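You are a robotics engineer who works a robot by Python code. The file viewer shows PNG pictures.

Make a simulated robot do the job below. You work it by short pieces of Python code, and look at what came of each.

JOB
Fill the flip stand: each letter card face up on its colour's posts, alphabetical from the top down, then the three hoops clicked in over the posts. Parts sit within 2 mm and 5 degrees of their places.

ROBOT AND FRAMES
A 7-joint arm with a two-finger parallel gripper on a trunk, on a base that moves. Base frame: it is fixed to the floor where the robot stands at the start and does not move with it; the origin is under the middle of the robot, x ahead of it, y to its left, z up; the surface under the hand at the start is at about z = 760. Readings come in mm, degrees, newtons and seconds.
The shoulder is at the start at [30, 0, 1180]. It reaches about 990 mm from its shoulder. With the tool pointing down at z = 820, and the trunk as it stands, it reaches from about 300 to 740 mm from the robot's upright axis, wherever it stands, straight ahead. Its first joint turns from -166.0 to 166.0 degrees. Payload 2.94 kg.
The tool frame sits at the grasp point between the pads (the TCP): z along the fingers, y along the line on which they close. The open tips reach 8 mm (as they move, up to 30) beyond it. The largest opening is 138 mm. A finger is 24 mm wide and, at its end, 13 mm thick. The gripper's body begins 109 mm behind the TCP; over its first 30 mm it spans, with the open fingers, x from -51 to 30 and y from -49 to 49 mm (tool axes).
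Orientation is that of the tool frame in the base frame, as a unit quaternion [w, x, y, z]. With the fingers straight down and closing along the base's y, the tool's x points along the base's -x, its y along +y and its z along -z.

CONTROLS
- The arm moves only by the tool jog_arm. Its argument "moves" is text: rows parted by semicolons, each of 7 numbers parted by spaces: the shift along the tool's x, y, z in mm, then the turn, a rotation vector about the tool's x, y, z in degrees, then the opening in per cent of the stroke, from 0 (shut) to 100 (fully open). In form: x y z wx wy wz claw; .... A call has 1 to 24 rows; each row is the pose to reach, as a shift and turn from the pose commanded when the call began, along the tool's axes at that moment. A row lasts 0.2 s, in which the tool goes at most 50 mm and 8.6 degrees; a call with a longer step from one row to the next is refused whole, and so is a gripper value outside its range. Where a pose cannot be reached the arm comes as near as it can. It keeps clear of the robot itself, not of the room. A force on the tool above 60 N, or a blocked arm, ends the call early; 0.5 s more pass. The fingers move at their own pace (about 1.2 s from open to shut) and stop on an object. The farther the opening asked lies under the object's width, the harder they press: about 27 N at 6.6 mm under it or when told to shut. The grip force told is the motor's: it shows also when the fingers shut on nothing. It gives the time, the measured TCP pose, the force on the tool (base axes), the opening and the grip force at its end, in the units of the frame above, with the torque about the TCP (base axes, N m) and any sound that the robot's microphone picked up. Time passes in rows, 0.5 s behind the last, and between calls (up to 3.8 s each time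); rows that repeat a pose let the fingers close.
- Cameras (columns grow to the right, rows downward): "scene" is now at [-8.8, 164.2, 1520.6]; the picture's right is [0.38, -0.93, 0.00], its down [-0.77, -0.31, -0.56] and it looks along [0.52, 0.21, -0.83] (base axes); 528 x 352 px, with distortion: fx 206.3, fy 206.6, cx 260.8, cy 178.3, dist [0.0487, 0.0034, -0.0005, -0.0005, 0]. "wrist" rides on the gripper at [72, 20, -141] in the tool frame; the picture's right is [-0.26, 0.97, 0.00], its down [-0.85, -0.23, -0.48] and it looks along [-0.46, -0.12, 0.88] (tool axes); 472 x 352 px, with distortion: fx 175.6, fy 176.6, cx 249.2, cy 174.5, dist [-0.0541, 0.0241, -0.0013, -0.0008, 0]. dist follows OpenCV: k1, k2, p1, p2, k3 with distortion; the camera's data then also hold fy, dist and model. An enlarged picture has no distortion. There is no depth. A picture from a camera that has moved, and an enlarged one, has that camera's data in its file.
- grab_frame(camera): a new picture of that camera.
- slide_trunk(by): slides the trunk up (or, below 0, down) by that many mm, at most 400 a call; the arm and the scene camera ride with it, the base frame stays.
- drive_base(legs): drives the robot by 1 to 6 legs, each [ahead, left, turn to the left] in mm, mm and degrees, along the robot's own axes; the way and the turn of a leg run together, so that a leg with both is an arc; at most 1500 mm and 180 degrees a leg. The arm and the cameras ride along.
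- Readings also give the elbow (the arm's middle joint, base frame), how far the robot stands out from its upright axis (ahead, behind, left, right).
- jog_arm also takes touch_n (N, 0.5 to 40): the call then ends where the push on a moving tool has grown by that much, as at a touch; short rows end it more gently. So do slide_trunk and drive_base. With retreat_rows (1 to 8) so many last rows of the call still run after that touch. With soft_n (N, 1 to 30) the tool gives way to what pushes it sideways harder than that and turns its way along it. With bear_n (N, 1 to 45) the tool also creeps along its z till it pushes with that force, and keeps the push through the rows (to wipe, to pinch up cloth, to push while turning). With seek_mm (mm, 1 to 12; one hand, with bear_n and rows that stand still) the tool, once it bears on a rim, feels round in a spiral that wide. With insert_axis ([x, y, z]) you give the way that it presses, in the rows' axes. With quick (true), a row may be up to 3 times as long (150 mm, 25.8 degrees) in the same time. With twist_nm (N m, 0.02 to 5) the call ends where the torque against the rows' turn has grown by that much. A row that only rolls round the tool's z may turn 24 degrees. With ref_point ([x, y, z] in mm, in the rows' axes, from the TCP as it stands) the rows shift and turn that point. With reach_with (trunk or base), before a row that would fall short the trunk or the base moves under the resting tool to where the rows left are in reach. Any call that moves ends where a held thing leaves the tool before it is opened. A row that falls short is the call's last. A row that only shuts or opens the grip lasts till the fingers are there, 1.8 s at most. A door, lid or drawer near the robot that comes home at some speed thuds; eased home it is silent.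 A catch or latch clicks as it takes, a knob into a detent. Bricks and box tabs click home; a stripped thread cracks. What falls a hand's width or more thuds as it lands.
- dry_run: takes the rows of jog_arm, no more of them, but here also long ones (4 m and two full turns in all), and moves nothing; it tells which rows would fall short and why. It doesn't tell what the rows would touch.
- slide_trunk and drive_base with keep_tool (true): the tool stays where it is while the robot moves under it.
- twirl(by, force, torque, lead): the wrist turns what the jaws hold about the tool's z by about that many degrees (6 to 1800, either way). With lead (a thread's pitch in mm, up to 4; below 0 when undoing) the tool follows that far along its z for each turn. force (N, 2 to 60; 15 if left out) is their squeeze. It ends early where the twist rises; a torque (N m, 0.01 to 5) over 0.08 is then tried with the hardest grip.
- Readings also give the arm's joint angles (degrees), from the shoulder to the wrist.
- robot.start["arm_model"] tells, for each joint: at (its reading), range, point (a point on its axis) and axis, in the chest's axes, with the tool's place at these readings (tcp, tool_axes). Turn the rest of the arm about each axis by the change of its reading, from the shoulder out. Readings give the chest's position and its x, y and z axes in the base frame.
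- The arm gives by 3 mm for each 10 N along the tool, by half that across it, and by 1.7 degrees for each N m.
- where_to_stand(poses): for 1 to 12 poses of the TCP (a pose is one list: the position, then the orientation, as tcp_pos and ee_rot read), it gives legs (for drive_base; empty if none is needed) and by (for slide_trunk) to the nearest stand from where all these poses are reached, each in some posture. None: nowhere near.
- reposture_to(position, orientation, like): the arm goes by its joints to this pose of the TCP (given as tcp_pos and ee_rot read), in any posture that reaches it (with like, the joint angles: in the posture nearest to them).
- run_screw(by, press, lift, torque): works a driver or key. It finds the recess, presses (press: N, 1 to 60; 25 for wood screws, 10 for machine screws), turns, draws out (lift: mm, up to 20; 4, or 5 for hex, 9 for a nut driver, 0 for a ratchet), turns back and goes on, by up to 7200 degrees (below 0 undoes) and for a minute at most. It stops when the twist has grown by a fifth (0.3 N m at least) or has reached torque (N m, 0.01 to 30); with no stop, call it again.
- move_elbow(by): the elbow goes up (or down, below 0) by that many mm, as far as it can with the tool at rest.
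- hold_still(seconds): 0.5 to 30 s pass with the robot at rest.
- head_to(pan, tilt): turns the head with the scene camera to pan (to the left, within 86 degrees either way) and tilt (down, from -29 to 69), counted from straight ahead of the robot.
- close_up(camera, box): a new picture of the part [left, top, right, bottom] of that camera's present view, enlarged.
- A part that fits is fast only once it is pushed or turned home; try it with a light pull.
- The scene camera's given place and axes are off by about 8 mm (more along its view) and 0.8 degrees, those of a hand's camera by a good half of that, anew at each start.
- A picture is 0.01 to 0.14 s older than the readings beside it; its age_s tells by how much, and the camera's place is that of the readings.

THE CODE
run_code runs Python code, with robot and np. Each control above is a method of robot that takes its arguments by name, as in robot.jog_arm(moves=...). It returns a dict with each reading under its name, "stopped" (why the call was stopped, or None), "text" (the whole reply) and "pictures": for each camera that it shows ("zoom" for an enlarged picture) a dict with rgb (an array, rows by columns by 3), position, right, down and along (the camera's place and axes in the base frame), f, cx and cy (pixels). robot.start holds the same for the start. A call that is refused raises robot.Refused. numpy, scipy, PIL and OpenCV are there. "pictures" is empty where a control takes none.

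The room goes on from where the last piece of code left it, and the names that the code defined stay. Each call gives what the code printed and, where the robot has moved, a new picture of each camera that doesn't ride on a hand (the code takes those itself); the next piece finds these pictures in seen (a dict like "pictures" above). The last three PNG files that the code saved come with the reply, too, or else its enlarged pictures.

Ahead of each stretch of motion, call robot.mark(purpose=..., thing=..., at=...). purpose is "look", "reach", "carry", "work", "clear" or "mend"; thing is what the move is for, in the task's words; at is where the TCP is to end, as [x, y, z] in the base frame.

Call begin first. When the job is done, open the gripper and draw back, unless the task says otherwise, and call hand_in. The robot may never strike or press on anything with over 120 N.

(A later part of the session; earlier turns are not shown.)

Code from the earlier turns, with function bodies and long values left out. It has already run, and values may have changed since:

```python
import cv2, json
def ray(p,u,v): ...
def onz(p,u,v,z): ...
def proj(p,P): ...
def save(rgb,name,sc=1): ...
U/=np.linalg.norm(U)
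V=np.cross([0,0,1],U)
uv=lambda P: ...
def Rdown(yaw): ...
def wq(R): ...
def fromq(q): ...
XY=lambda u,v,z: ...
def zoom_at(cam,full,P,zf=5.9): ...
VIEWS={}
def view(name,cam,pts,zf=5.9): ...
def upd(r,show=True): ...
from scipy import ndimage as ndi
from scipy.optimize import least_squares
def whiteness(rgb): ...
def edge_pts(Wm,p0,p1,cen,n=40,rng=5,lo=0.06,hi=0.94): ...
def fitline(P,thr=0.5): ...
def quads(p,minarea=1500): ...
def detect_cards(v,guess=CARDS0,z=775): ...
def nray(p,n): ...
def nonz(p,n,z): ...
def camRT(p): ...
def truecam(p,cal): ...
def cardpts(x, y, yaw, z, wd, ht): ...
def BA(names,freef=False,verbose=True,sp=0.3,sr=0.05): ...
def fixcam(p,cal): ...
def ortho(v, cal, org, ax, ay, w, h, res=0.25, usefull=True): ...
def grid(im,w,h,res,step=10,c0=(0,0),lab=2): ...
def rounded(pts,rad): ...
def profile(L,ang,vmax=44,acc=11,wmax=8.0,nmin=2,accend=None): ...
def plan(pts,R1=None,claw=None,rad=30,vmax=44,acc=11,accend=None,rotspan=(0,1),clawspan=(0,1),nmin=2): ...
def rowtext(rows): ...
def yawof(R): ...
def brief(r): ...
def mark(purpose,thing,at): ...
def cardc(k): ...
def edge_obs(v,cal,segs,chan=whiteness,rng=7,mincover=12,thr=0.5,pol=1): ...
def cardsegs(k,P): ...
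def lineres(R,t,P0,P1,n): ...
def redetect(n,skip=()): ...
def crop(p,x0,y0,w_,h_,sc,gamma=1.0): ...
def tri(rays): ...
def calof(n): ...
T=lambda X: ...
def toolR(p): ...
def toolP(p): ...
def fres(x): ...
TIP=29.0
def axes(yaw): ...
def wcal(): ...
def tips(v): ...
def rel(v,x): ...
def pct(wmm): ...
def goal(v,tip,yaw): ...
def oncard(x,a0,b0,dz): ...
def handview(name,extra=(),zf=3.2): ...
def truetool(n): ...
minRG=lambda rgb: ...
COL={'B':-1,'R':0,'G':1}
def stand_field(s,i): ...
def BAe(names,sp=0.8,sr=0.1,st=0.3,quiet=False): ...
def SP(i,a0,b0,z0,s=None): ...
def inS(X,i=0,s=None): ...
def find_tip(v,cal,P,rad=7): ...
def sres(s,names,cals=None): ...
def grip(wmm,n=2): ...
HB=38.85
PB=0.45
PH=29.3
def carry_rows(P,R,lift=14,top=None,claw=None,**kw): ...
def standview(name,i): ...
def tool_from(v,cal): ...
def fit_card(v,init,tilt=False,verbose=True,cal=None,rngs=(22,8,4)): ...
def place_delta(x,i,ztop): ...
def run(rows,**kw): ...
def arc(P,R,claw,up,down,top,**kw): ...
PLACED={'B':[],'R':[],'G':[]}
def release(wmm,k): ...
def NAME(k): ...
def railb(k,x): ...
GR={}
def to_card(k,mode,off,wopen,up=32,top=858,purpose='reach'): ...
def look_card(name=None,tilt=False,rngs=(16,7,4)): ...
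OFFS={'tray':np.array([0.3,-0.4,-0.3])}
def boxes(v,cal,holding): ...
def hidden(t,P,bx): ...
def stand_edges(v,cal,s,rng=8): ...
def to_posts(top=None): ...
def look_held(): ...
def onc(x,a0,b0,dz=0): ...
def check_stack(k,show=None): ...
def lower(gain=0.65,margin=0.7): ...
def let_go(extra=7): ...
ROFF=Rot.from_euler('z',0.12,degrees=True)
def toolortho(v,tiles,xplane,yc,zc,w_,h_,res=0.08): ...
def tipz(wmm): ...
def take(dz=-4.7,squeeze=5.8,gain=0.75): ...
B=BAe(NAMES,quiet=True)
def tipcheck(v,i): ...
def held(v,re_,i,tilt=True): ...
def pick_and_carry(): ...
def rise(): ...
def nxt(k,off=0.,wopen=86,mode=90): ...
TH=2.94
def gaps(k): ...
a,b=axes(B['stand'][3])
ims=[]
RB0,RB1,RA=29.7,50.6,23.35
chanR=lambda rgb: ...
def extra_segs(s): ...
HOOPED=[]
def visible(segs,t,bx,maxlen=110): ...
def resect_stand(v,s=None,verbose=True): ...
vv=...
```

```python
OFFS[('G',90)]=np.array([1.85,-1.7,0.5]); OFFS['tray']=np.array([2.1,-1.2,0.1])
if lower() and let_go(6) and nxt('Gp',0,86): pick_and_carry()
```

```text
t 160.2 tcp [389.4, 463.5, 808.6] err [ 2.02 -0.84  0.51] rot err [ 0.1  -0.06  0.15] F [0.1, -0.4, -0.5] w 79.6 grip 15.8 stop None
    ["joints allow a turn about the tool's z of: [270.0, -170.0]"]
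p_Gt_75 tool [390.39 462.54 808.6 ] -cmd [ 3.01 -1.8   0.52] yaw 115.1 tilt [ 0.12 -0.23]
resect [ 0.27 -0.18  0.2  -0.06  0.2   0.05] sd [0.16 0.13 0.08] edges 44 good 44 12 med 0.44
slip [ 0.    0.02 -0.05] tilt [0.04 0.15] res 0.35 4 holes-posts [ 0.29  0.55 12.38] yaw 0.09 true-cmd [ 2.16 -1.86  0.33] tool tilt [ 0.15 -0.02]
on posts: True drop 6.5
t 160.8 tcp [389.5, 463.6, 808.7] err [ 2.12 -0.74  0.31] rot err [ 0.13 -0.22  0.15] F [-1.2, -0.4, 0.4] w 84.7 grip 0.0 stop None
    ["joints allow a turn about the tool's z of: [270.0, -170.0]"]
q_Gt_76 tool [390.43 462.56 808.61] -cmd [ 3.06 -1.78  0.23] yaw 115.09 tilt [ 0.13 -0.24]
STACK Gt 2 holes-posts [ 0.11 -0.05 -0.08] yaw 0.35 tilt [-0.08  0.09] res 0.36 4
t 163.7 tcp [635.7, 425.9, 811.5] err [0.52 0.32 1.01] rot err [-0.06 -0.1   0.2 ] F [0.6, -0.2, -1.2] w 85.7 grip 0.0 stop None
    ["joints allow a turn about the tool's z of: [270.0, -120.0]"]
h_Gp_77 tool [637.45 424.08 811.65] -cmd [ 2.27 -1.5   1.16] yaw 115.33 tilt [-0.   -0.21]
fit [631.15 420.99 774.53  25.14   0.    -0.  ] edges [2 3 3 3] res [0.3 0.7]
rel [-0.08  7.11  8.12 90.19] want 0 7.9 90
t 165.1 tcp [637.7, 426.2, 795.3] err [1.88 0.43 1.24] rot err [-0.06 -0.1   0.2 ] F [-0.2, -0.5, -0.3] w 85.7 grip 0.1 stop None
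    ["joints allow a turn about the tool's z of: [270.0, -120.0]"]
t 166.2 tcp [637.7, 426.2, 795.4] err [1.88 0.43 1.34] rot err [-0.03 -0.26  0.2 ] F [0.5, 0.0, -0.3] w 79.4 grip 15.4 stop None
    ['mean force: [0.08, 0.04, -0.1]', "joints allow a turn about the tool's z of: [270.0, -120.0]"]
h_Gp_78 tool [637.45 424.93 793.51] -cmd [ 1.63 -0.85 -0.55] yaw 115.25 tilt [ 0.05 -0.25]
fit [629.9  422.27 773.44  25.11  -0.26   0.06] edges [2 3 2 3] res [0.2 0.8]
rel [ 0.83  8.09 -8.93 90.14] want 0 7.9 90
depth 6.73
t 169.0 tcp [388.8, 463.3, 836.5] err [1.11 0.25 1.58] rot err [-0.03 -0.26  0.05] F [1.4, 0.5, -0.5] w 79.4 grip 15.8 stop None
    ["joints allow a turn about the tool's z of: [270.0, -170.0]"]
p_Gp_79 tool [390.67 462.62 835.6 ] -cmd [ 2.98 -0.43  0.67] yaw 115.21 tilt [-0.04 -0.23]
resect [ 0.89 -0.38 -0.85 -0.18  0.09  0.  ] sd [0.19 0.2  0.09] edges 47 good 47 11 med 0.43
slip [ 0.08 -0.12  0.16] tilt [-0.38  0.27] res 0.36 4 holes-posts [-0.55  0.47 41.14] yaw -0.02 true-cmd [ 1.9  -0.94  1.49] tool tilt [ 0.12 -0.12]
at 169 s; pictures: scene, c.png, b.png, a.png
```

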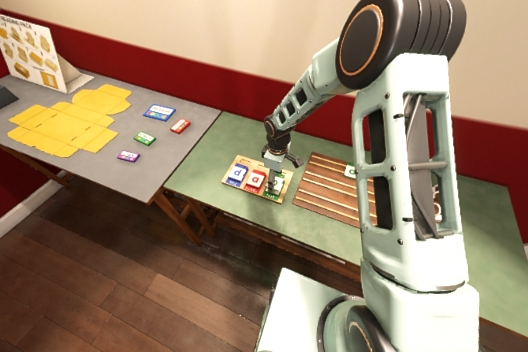

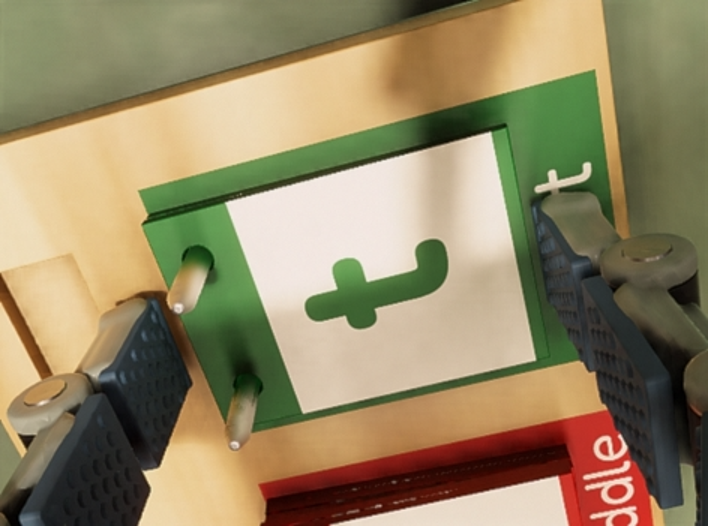

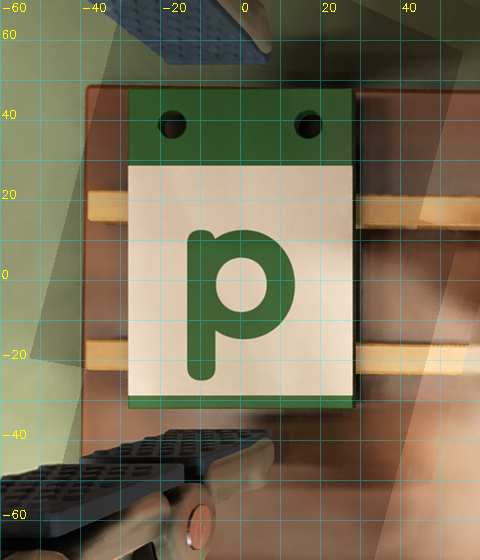

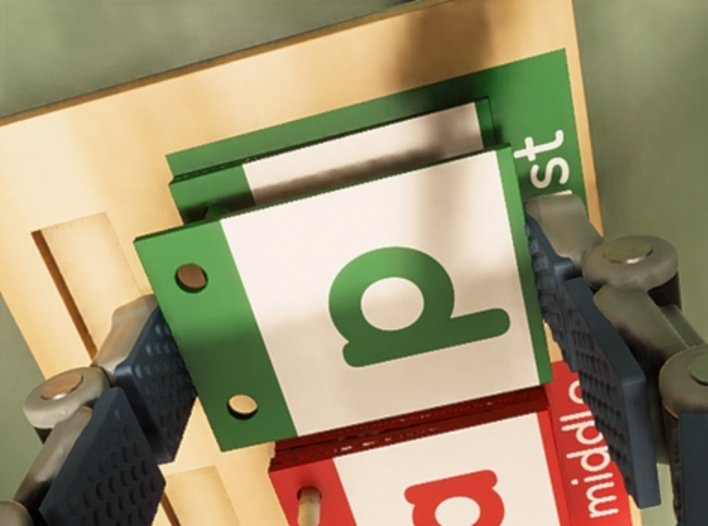

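```python
HUV={1:(325,575),2:(355,655),3:(340,760)}
def hoop_tiles(v):
    n=0
    for j,(u_,v_) in HUV.items():
        for dz in (775,800):
            P=XY(u_,v_,dz); q=fixcam(v['full'],wcal())
            if (P-q['position'])@q['along']<30: continue
            c=proj(v['full'],P)[0]
            if -30<c[0]<500 and -40<c[1]<300: v['tiles'].append(zoom_at('wrist',v['full'],P,3.5)); n+=1
    return n
OFFS[('G',90)]=np.array([1.9,-1.5,0.7]); OFFS['tray']=np.array([2.0,-1.4,0.2])
if lower() and let_go(6) and nxt('Gn',0,86):
    vn=GR['v']; print(hoop_tiles(vn)); save(vn['full']['rgb'],'a.png',2.5)
```

```text
t 170.9 tcp [389.4, 462.5, 810.8] err [ 1.84 -0.1   0.94] rot err [-0.03 -0.26  0.05] F [0.3, 0.1, -0.4] w 79.4 grip 15.8 stop None
    ["joints allow a turn about the tool's z of: [270.0, -170.0]"]
p_Gp_80 tool [389.95 460.8  810.19] -cmd [ 2.38 -1.8   0.33] yaw 115.23 tilt [ 0.04 -0.23]
resect [-0.44  0.38 -0.3  -0.02  0.13  0.01] sd [0.15 0.13 0.07] edges 45 good 45 12 med 0.43
slip [ 0.01 -0.01 -0.05] tilt [-0.35 -0.06] res 0.26 4 holes-posts [ 0.62  0.34 15.35] yaw 0.01 true-cmd [ 2.4  -1.56  0.79] tool tilt [ 0.03 -0.11]
on posts: True drop 6.5
t 171.4 tcp [389.5, 462.4, 810.7] err [ 1.94 -0.2   0.54] rot err [-0.03 -0.26  0.05] F [-0.5, 0.1, -0.6] w 85.1 grip 0.1 stop None
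    ["joints allow a turn about the tool's z of: [270.0, -170.0]"]
q_Gp_81 tool [390.03 460.58 810.08] -cmd [ 2.47 -2.02 -0.08] yaw 115.23 tilt [ 0.03 -0.23]
STACK Gp 3 holes-posts [ 0.45  0.4  -0.07] yaw 0.38 tilt [-0.15 -0.01] res 0.26 4
t 175.2 tcp [601.5, 14.2, 811.2] err [0.58 0.61 0.81] rot err [ 0.03 -0.16  0.2 ] F [-0.2, 1.3, -0.5] w 85.4 grip 0.1 stop None
    ["joints allow a turn about the tool's z of: [340.0, -110.0]"]
h_Gn_82 tool [602.3   11.7  810.76] -cmd [ 1.38 -1.9   0.37] yaw 112.63 tilt [ 0.07 -0.2 ]
fit [595.97   8.77 773.77  22.43   0.    -0.  ] edges [2 3 3 3] res [0.3 0.9]
rel [-0.28  7.07  7.99 90.21] want 0 7.9 90
6
at 175 s; pictures: scene, c.png, b.png, a.png
```

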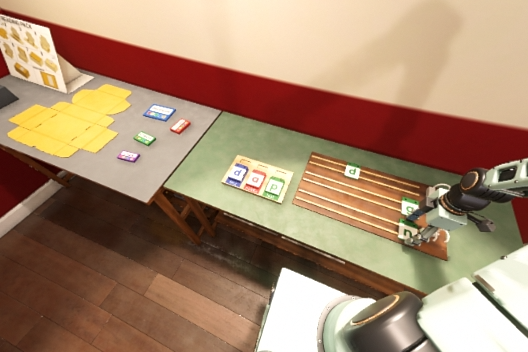

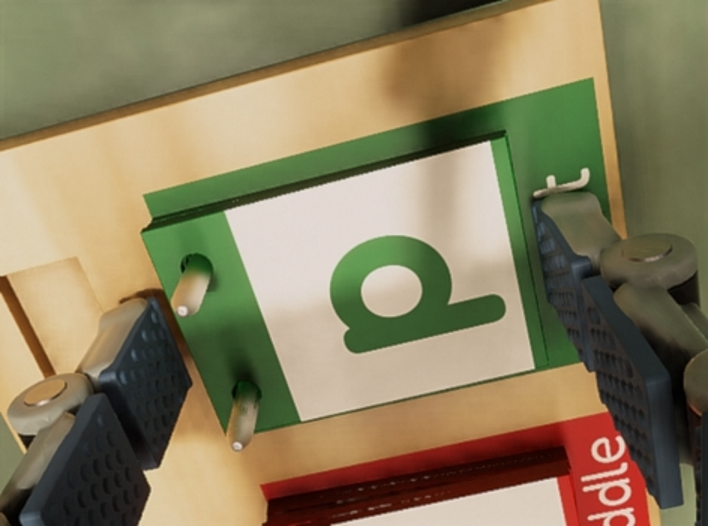

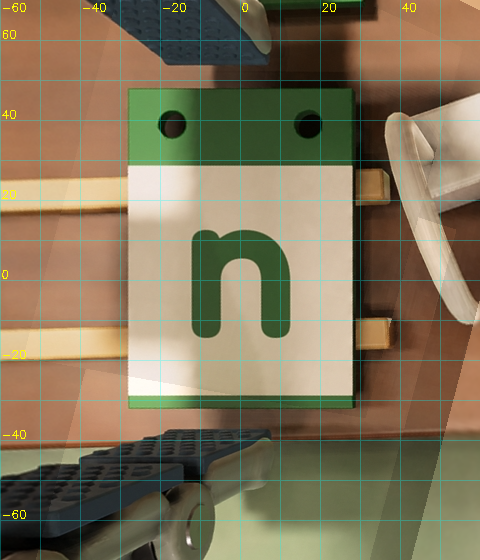

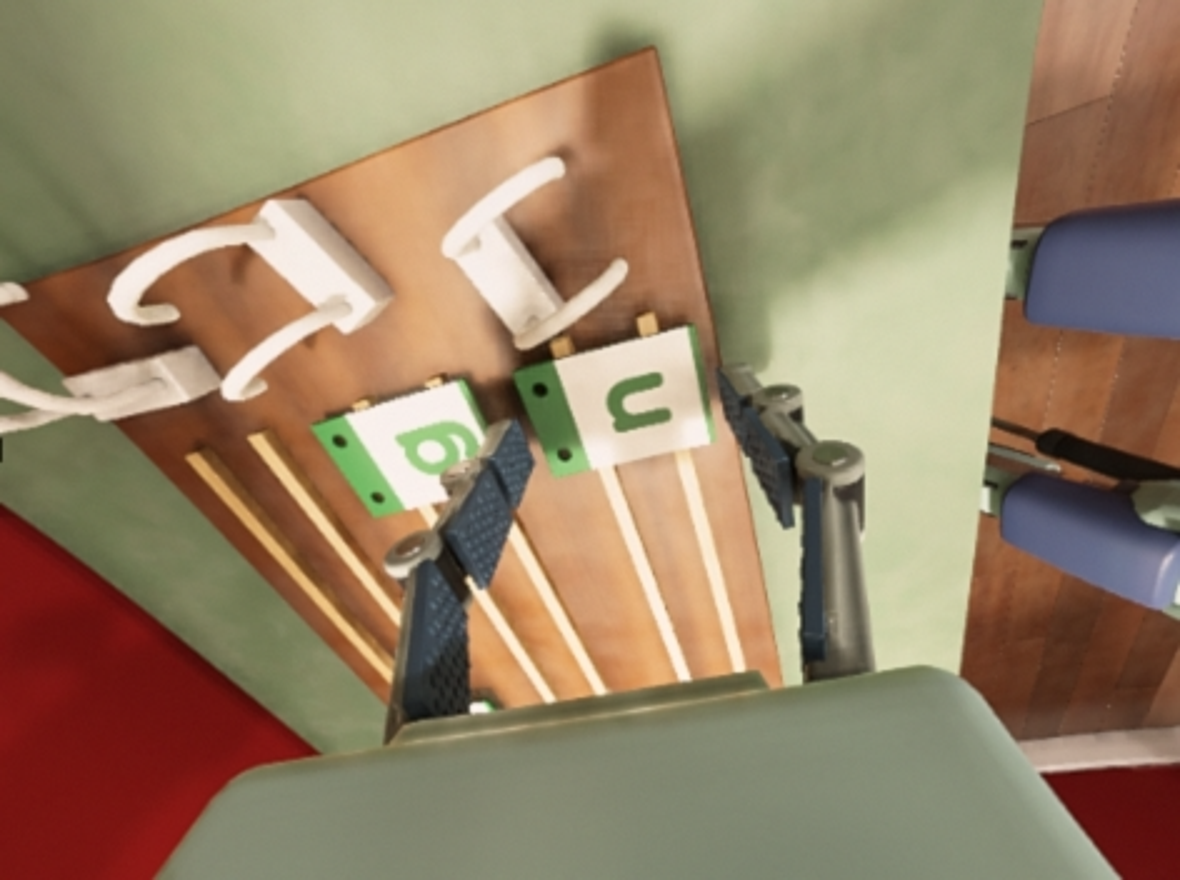

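```python
vn['cardx']=GR['x'].copy()
if pick_and_carry() and lower() and let_go(6) and nxt('Gg',0,86):
    vg=GR['v']; vg['cardx']=GR['x'].copy(); print(hoop_tiles(vg)); save(vg['full']['rgb'],'a.png',2.5)
```

```text
t 176.5 tcp [602.5, 12.9, 795.2] err [ 0.85 -0.76  1.11] rot err [ 0.03 -0.16  0.2 ] F [-0.1, 0.8, 0.2] w 85.4 grip 0.3 stop None
    ["joints allow a turn about the tool's z of: [340.0, -110.0]"]
t 177.6 tcp [602.4, 12.9, 795.4] err [ 0.75 -0.76  1.31] rot err [ 0.03 -0.16  0.2 ] F [0.4, -0.5, -0.1] w 79.5 grip 15.5 stop None
    ['mean force: [0.0, -0.16, 0.19]', "joints allow a turn about the tool's z of: [340.0, -110.0]"]
h_Gn_83 tool [604.42  11.59 795.61] -cmd [ 2.77 -2.07  1.51] yaw 112.5 tilt [ 0.02 -0.1 ]
fit [596.74   9.17 775.04  22.39   0.27  -0.05] edges [2 3 2 3] res [0.3 0.8]
rel [ 0.7   8.07 -8.44 90.11] want 0 7.9 90
depth 6.23
t 181.5 tcp [387.7, 463.7, 833.6] err [ 0.13  0.74 -1.62] rot err [0.12 0.19 0.23] F [-0.5, -0.3, 0.3] w 79.8 grip 17.7 stop None
    ["joints allow a turn about the tool's z of: [270.0, -170.0]"]
p_Gn_84 tool [388.71 462.68 834.57] -cmd [ 1.14 -0.28 -0.64] yaw 115.41 tilt [0.13 0.05]
resect [-0.81 -0.7  -0.87 -0.16  0.09  0.05] sd [0.19 0.19 0.08] edges 47 good 47 11 med 0.36
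few edges 5 10
fit [381.85 459.21 809.24  25.43  -0.12   0.59] edges [5 4 5 6] res [0.2 0.7]
slip [ 0.16 -0.27 -5.43] tilt [-0.12  0.59] res 0.34 4 holes-posts [-0.71  0.21 34.04] yaw 0.32 true-cmd [ 1.8  -0.8   0.01] tool tilt [0.27 0.18]
t 182.9 tcp [387.9, 462.1, 815.5] err [ 0.26 -0.38  1.28] rot err [0.12 0.19 0.23] F [-0.3, -0.3, -0.6] w 79.8 grip 16.9 stop None
    ["joints allow a turn about the tool's z of: [270.0, -170.0]"]
p_Gn_85 tool [389.8  460.18 815.03] -cmd [ 2.16 -2.3   0.82] yaw 115.42 tilt [0.17 0.09]
resect [-0.06  0.9  -0.41 -0.03  0.11  0.05] sd [0.16 0.13 0.07] edges 48 good 48 12 med 0.42
slip [-0.01  0.02 -0.04] tilt [-0.08  0.25] res 0.26 4 holes-posts [ 0.57 -0.34 14.66] yaw 0.32 true-cmd [ 1.8  -1.69  1.65] tool tilt [0.18 0.21]
on posts: True drop 2.9
t 183.5 tcp [387.9, 462.0, 815.4] err [ 0.26 -0.48  0.88] rot err [0.12 0.19 0.23] F [-0.3, 0.5, 0.5] w 84.9 grip 0.0 stop None
    ["joints allow a turn about the tool's z of: [270.0, -170.0]"]
q_Gn_86 tool [389.82 460.09 814.94] -cmd [ 2.17 -2.39  0.42] yaw 115.42 tilt [0.17 0.09]
STACK Gn 4 holes-posts [ 0.32 -0.4  -0.04] yaw 0.61 tilt [ 0.02 -0.07] res 0.26 4
t 187.5 tcp [696.7, 50.6, 810.1] err [ 2.28 -0.38 -0.29] rot err [-0.12 -0.19 -0.15] F [-0.1, -0.4, 0.6] w 84.9 grip 0.1 stop None
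    ["joints allow a turn about the tool's z of: [320.0, -100.0]"]
h_Gg_87 tool [698.65  48.44 809.23] -cmd [ 4.23 -2.53 -1.15] yaw 114.02 tilt [-0.09 -0.25]
fit [690.82  46.28 773.86  24.1   -0.    -0.  ] edges [2 3 3 3] res [0.4 1. ]
rel [ 1.31  8.12  6.38 89.92] want 0 7.9 90
6
at 188 s; pictures: scene, c.png, b.png, a.png
```

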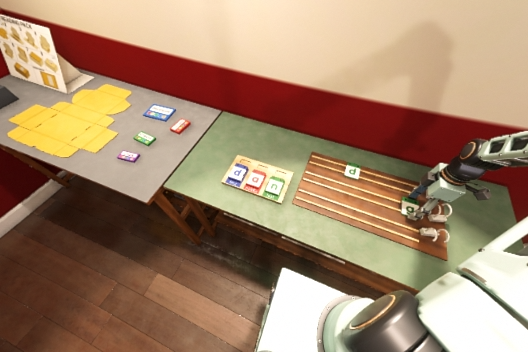

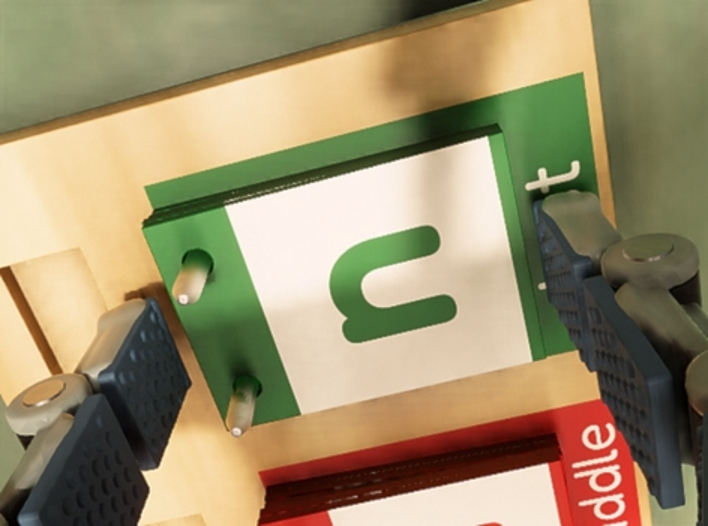

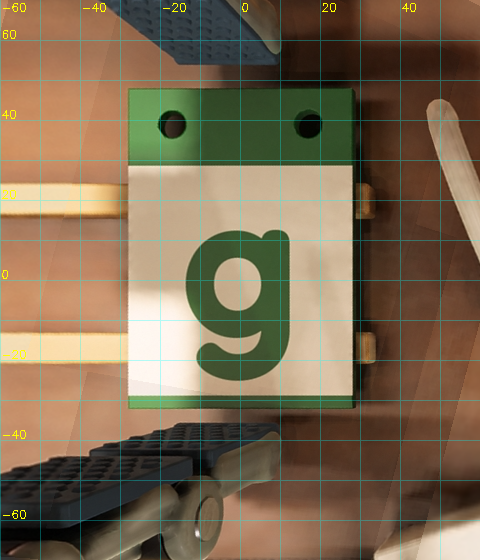

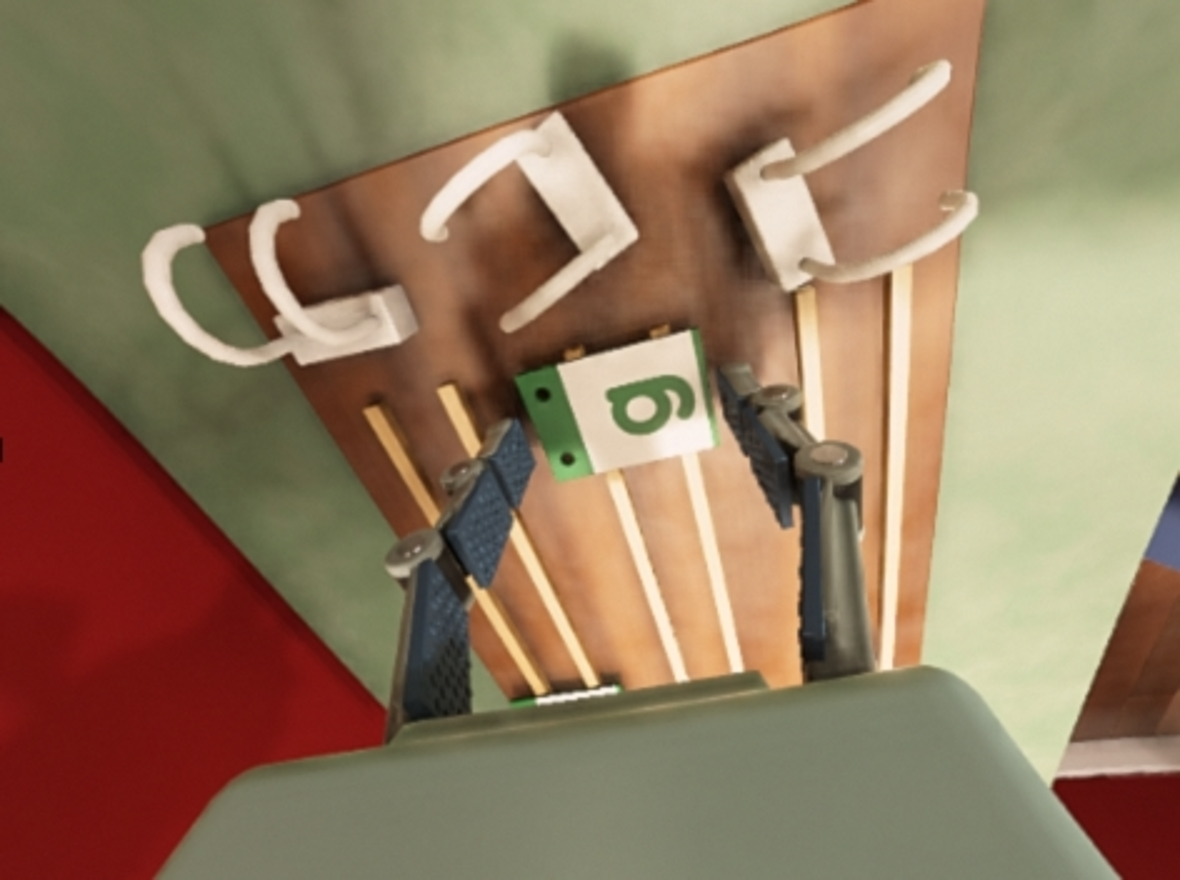

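```python
def to_posts(top=None):
    k=GR['k']; i=COL[k[0]]; h=GR['hold']; sy=B['stand'][3]
    P=SP(i,h[0],PB-HB+h[1],PH+9+TH+h[2])+[0,0,TIP]-OFFS.get((k[0],GR['mode']),OFFS[k[0]])
    rows=arc(P,ROFF*Rdown(sy+h[3]),None,12,6,P[2]+20 if top is None else top,acc=6,accend=9.5,rotspan=(0.15,0.9))
    assert len(rows)<=24,len(rows)
    mark('carry',NAME(k),P-[0,0,PH+4-TH*len(PLACED[k[0]])]); r=run(rows); return look_held()
if pick_and_carry() and lower() and let_go(6) and nxt('Gd',0,86):
    vs=view('s6','scene',[XY(*HUV[1],785),XY(*HUV[2],785),XY(*HUV[3],785),XY(-400,570,775),XY(-260,570,775)])
```

```text
t 189.0 tcp [695.6, 51.8, 796.2] err [1.64 0.03 0.5 ] rot err [-0.12 -0.19 -0.05] F [-0.4, -0.9, 0.5] w 84.9 grip 0.1 stop None
    ["joints allow a turn about the tool's z of: [320.0, -100.0]"]
t 190.1 tcp [695.7, 51.8, 796.4] err [1.74 0.03 0.7 ] rot err [-0.09 -0.35 -0.05] F [0.3, 1.4, 0.4] w 79.6 grip 15.6 stop None
    ['mean force: [0.06, -0.23, 0.1]', "joints allow a turn about the tool's z of: [320.0, -100.0]"]
h_Gg_88 tool [695.36  50.32 795.87] -cmd [ 1.4  -1.45  0.17] yaw 114.24 tilt [-0.04 -0.37]
fit [688.34  46.65 774.02  24.37  -0.24   0.02] edges [2 3 2 3] res [0.3 0.7]
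rel [-0.35  8.08 -7.15 89.87] want 0 7.9 90
depth 4.94
t 194.6 tcp [387.5, 463.3, 838.1] err [ 0.37 -0.62  0.6 ] rot err [-0.06 -0.1   0.06] F [0.6, -0.4, -0.9] w 79.6 grip 15.9 stop None
    ["joints allow a turn about the tool's z of: [270.0, -170.0]"]
p_Gg_89 tool [390.12 461.66 838.71] -cmd [ 2.99 -2.25  1.21] yaw 115.0 tilt [ 0.04 -0.19]
resect [ 0.38 -0.56  0.74 -0.19  0.13  0.03] sd [0.19 0.2  0.09] edges 47 good 47 11 med 0.42
slip [ 0.1  -0.14  0.17] tilt [-0.34  0.53] res 0.39 4 holes-posts [ 0.71  0.1  41.04] yaw 0.02 true-cmd [ 2.19 -2.06  0.56] tool tilt [ 0.2  -0.03]
t 196.0 tcp [387.7, 465.1, 817.4] err [0.83 0.8  0.76] rot err [-0.22 -0.13  0.06] F [0.7, -0.6, 0.4] w 79.6 grip 15.7 stop None
    ["joints allow a turn about the tool's z of: [270.0, -170.0]"]
p_Gg_90 tool [388.87 463.19 816.43] -cmd [ 2.   -1.11 -0.21] yaw 115.03 tilt [ 0.05 -0.18]
resect [ 0.07 -0.48 -0.94  0.02  0.15  0.1 ] sd [0.16 0.14 0.07] edges 48 good 48 12 med 0.45
slip [-0.01  0.04 -0.05] tilt [-0.32  0.08] res 0.25 4 holes-posts [ 0.15 -0.5  19.93] yaw -0.02 true-cmd [ 1.67 -2.11  0.35] tool tilt [-0.   -0.01]
on posts: True drop 5.2
t 196.6 tcp [387.8, 465.1, 817.6] err [0.93 0.8  0.66] rot err [-0.22 -0.13  0.06] F [0.4, 0.0, 0.0] w 84.7 grip 0.0 stop None
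    ["joints allow a turn about the tool's z of: [270.0, -170.0]"]
q_Gg_91 tool [388.93 463.25 816.66] -cmd [ 2.06 -1.05 -0.29] yaw 115.04 tilt [ 0.08 -0.21]
STACK Gg 5 holes-posts [ 0.13 -0.35 -0.02] yaw -0.26 tilt [ 0.08 -0.13] res 0.28 4
t 199.9 tcp [691.3, 293.2, 809.7] err [ 2.41 -0.26 -0.69] rot err [-0.25  0.03 -0.12] F [-1.0, 0.4, 0.0] w 86.2 grip 0.0 stop None
    ["joints allow a turn about the tool's z of: [290.0, -110.0]"]
h_Gd_92 tool [693.3  292.32 809.73] -cmd [ 4.4  -1.14 -0.66] yaw 114.08 tilt [-0.18 -0.23]
fit [685.76 289.73 773.89  24.17   0.    -0.  ] edges [2 3 3 3] res [0.3 0.9]
rel [ 0.85  8.    6.84 89.91] want 0 7.9 90
at 200 s; pictures: scene, a.png, c.png, b.png
```

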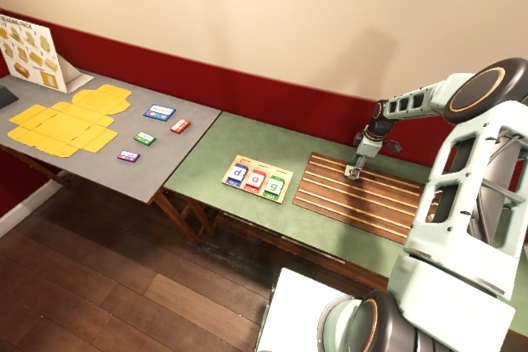

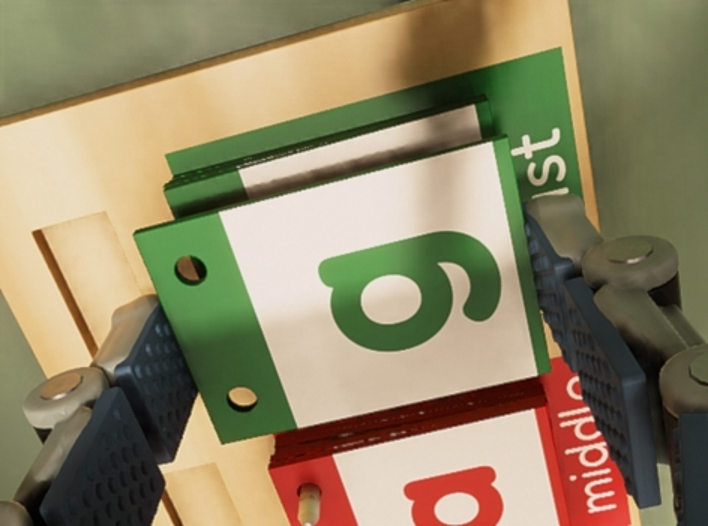

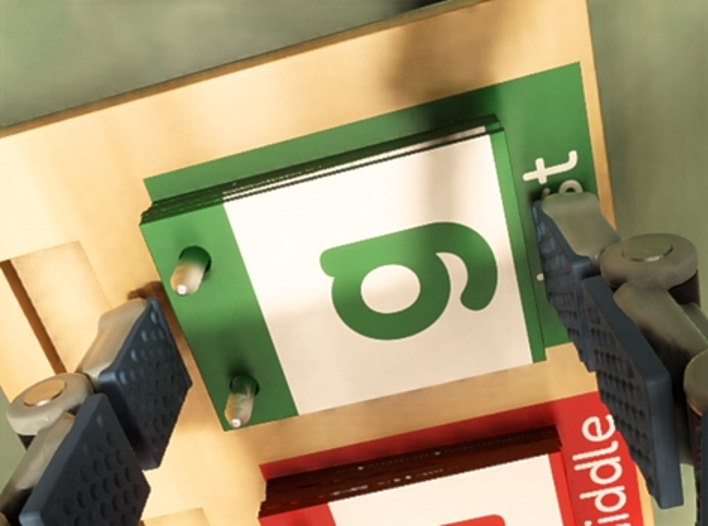

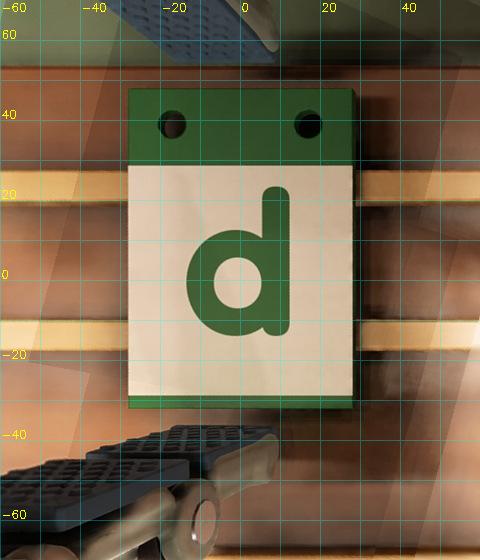

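```python
if pick_and_carry() and lower(): print(let_go(6))
print(PLACED)
save(np.vstack([np.hstack([t['rgb'][:350,:470] for t in vg['tiles'][-6::2]]),np.hstack([t['rgb'][:350,:470] for t in vn['tiles'][-6::2]])]),'a.png')
```

```text
t 201.2 tcp [689.8, 294.2, 796.2] err [1.15 0.26 0.95] rot err [-0.25  0.03 -0.28] F [-0.2, 0.0, -0.3] w 86.2 grip 0.0 stop None
    ["joints allow a turn about the tool's z of: [290.0, -110.0]"]
t 202.3 tcp [689.7, 294.2, 796.3] err [1.05 0.26 1.05] rot err [-0.25  0.03 -0.12] F [0.1, -0.2, 0.2] w 79.6 grip 15.1 stop None
    ['mean force: [-0.12, -0.06, 0.17]', "joints allow a turn about the tool's z of: [290.0, -110.0]"]
h_Gd_94 tool [692.04 293.02 795.2 ] -cmd [ 3.39 -0.92 -0.05] yaw 114.16 tilt [-0.13 -0.16]
fit [684.68 289.85 773.79  24.2   -0.34  -0.  ] edges [2 3 2 3] res [0.2 0.8]
rel [ 0.22  8.05 -7.59 89.95] want 0 7.9 90
depth 5.38
t 205.7 tcp [389.3, 463.5, 836.8] err [ 1.95  0.11 -0.27] rot err [ 0.12  0.19 -0.03] F [0.3, 0.5, -0.2] w 79.6 grip 15.6 stop None
    ["joints allow a turn about the tool's z of: [270.0, -170.0]"]
p_Gd_95 tool [389.56 462.55 835.77] -cmd [ 2.21 -0.84 -1.29] yaw 115.12 tilt [0.21 0.02]
resect [-0.61 -0.44 -1.46 -0.05  0.15  0.12] sd [0.2  0.19 0.08] edges 47 good 47 11 med 0.4
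slip [ 0.11 -0.17  0.21] tilt [-0.57  0.59] res 0.36 4 holes-posts [ 0.54  0.48 40.22] yaw 0.01 true-cmd [ 2.56 -1.74 -0.14] tool tilt [0.23 0.22]
t 207.3 tcp [388.6, 464.0, 820.9] err [1.68 0.42 0.61] rot err [ 0.12  0.19 -0.03] F [-0.1, 0.2, 0.1] w 79.6 grip 15.8 stop None
    ["joints allow a turn about the tool's z of: [270.0, -170.0]"]
p_Gd_96 tool [389.27 462.76 821.28] -cmd [ 2.35 -0.82  0.99] yaw 115.09 tilt [0.05 0.07]
resect [ 0.19 -1.25 -0.18 -0.15  0.14  0.04] sd [0.17 0.15 0.07] edges 51 good 51 12 med 0.51
slip [ 0.01 -0.   -0.05] tilt [-0.55  0.3 ] res 0.3 4 holes-posts [-0.09 -0.43 24.32] yaw 0.03 true-cmd [ 1.91 -1.72  0.76] tool tilt [0.17 0.24]
on posts: True drop 6.7
t 207.9 tcp [388.6, 464.0, 821.0] err [1.68 0.42 0.41] rot err [ 0.12  0.19 -0.03] F [1.0, 0.5, -0.8] w 85.0 grip 0.0 stop None
    ["joints allow a turn about the tool's z of: [270.0, -170.0]"]
q_Gd_97 tool [389.29 462.77 821.38] -cmd [ 2.37 -0.81  0.79] yaw 115.09 tilt [0.05 0.06]
STACK Gd 6 holes-posts [-0.13 -0.38 -0.18] yaw -0.25 tilt [ 0.05 -0.1 ] res 0.28 4
True
{'B': ['Bt', 'Br', 'Bm', 'Bh', 'Bf', 'Bd'], 'R': ['Ru', 'Ro', 'Ri', 'Re', 'Ra'], 'G': ['Gx', 'Gt', 'Gp', 'Gn', 'Gg', 'Gd']}
at 208 s; pictures: scene, c.png, a.png
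```

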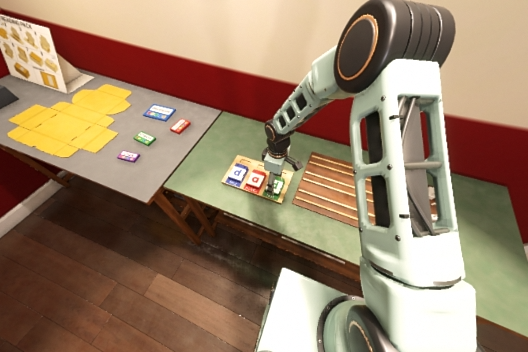

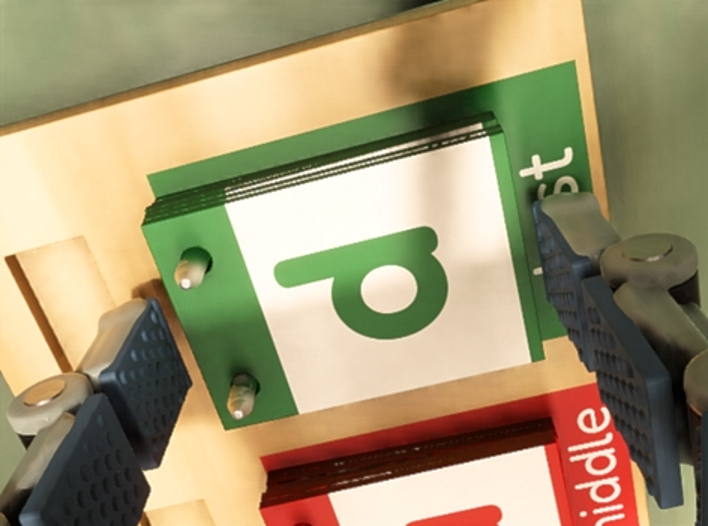

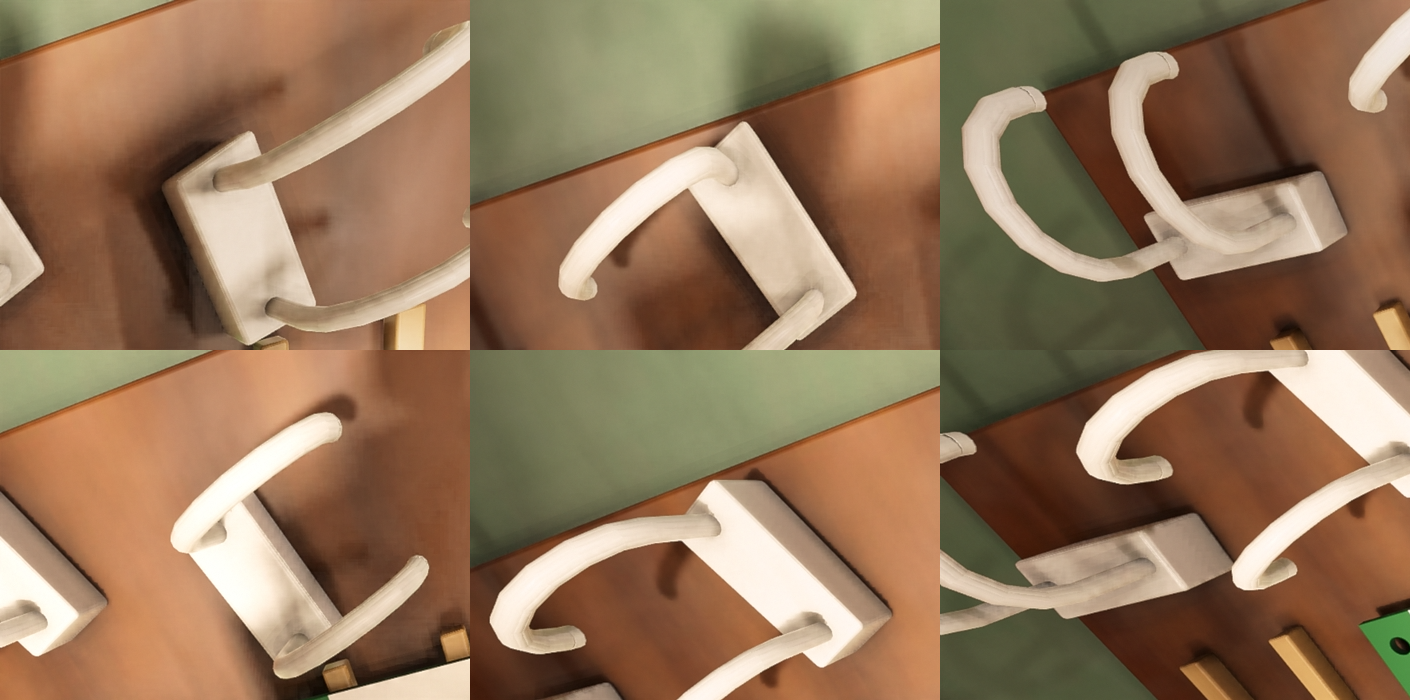

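```python
def cal_by_card(v,k):
    R,t=camRT(v['full']); return wcal()+np.r_[R.T@(cardc(k)-v['cardx'][:3]),0,0,0]
vg['cal']=cal_by_card(vg,'Gg'); vn['cal']=cal_by_card(vn,'Gn'); VIEWS['s1']['cal']=calof('s1'); VIEWS['w0']['cal']=calof('w0'); VIEWS['w1']['cal']=calof('w1')
def hoopmap(z,cs):
    rows=[]
    for vv in (vg,vn,VIEWS['s1']):
        rows.append(np.hstack([grid(ortho(vv,vv['cal'],XY(*c,z),U,V,80,70,0.16,usefull=False),80,70,0.16,5,c,2) for c in cs]))
    return np.vstack(rows)
save(hoopmap(783,[(322,575),(345,648),(330,752)]),'a.png')
```

```text
at 208 s; pictures: a.png
```

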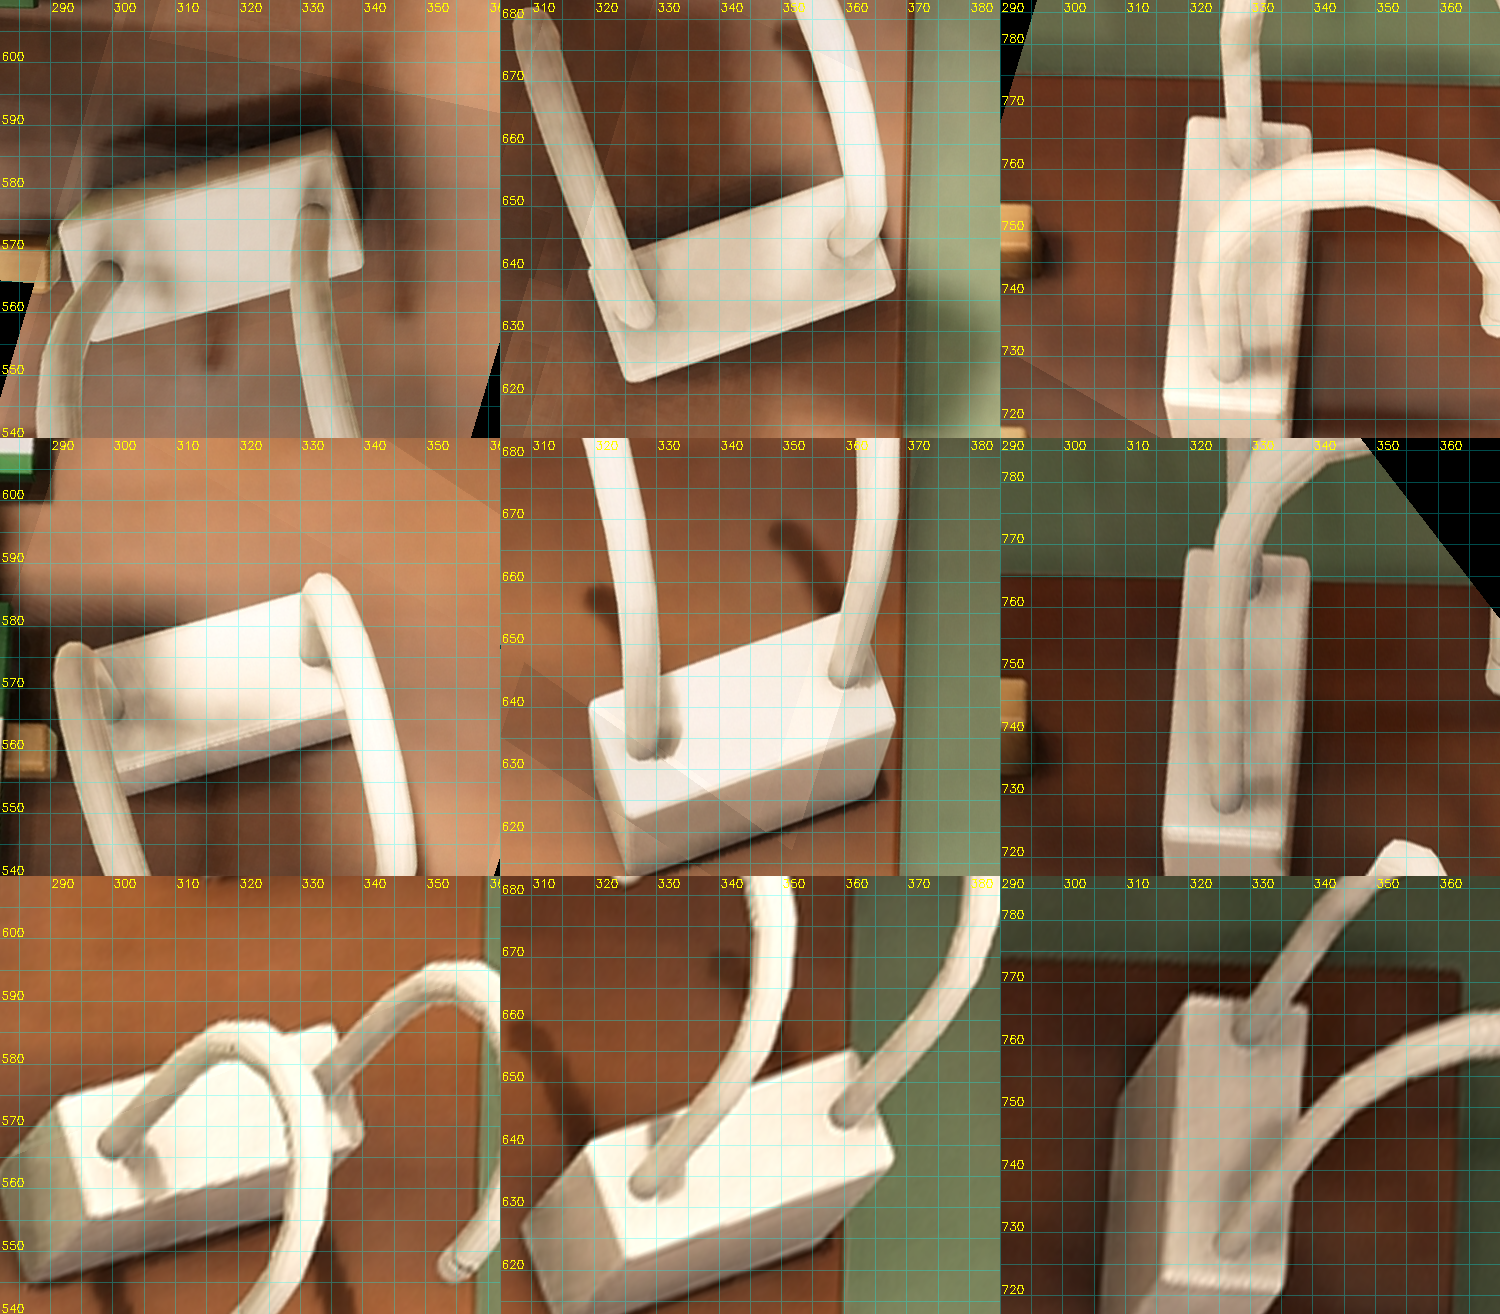

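```python
HL,HW,HH=45.8,19.8,19.3
HOOP={1:np.r_[XY(315.9,570.7,783.3),41.0,0,0],2:np.r_[XY(343.8,638.6,783.3),225.5,0,0],3:np.r_[XY(328,745.2,783.3),110.9,0,0]}
ARC=dict(h1=17,r=20,tip=17)
def hoop_lines(x):
    top=[onc(x,sx*HL/2,sy*HW/2,0) for sx,sy in [(-1,1),(1,1),(1,-1),(-1,-1)]]; bot=[onc(x,sx*HL/2,sy*HW/2,-HH) for sx,sy in [(-1,1),(1,1),(1,-1),(-1,-1)]]
    L=[top+top[:1],bot+bot[:1]]+[[top[i],bot[i]] for i in range(4)]
    for s in (-17,17):
        L.append([onc(x,s,0,0)]+[onc(x,s,-ARC['r']+ARC['r']*np.cos(t),ARC['h1']+ARC['r']*np.sin(t)) for t in np.linspace(0,np.pi,13)]+[onc(x,s,-2*ARC['r'],ARC['tip'])])
    return L
def overlay(p,cal,lines,sc=2,col=(255,0,0)):
    im=cv2.resize(p['rgb'],None,fx=sc,fy=sc,interpolation=cv2.INTER_CUBIC); q=fixcam(p,cal)
    for L in lines:
        uv_=(proj(q,np.array(L))+.5)*sc-.5; cv2.polylines(im,[np.round(uv_*8).astype(np.int32)],False,col,1,cv2.LINE_AA,3)
    return im
LL=sum([hoop_lines(x_) for x_ in HOOP.values()],[])
save(overlay(VIEWS['s1']['tiles'][-2],calof('s1'),LL,2.5),'a.png')
save(np.hstack([overlay(t,vg['cal'],LL,1.6)[:550] for t in (vg['tiles'][-5],vg['tiles'][-1])]),'b.png')
```

```text
at 208 s; pictures: a.png, b.png
```

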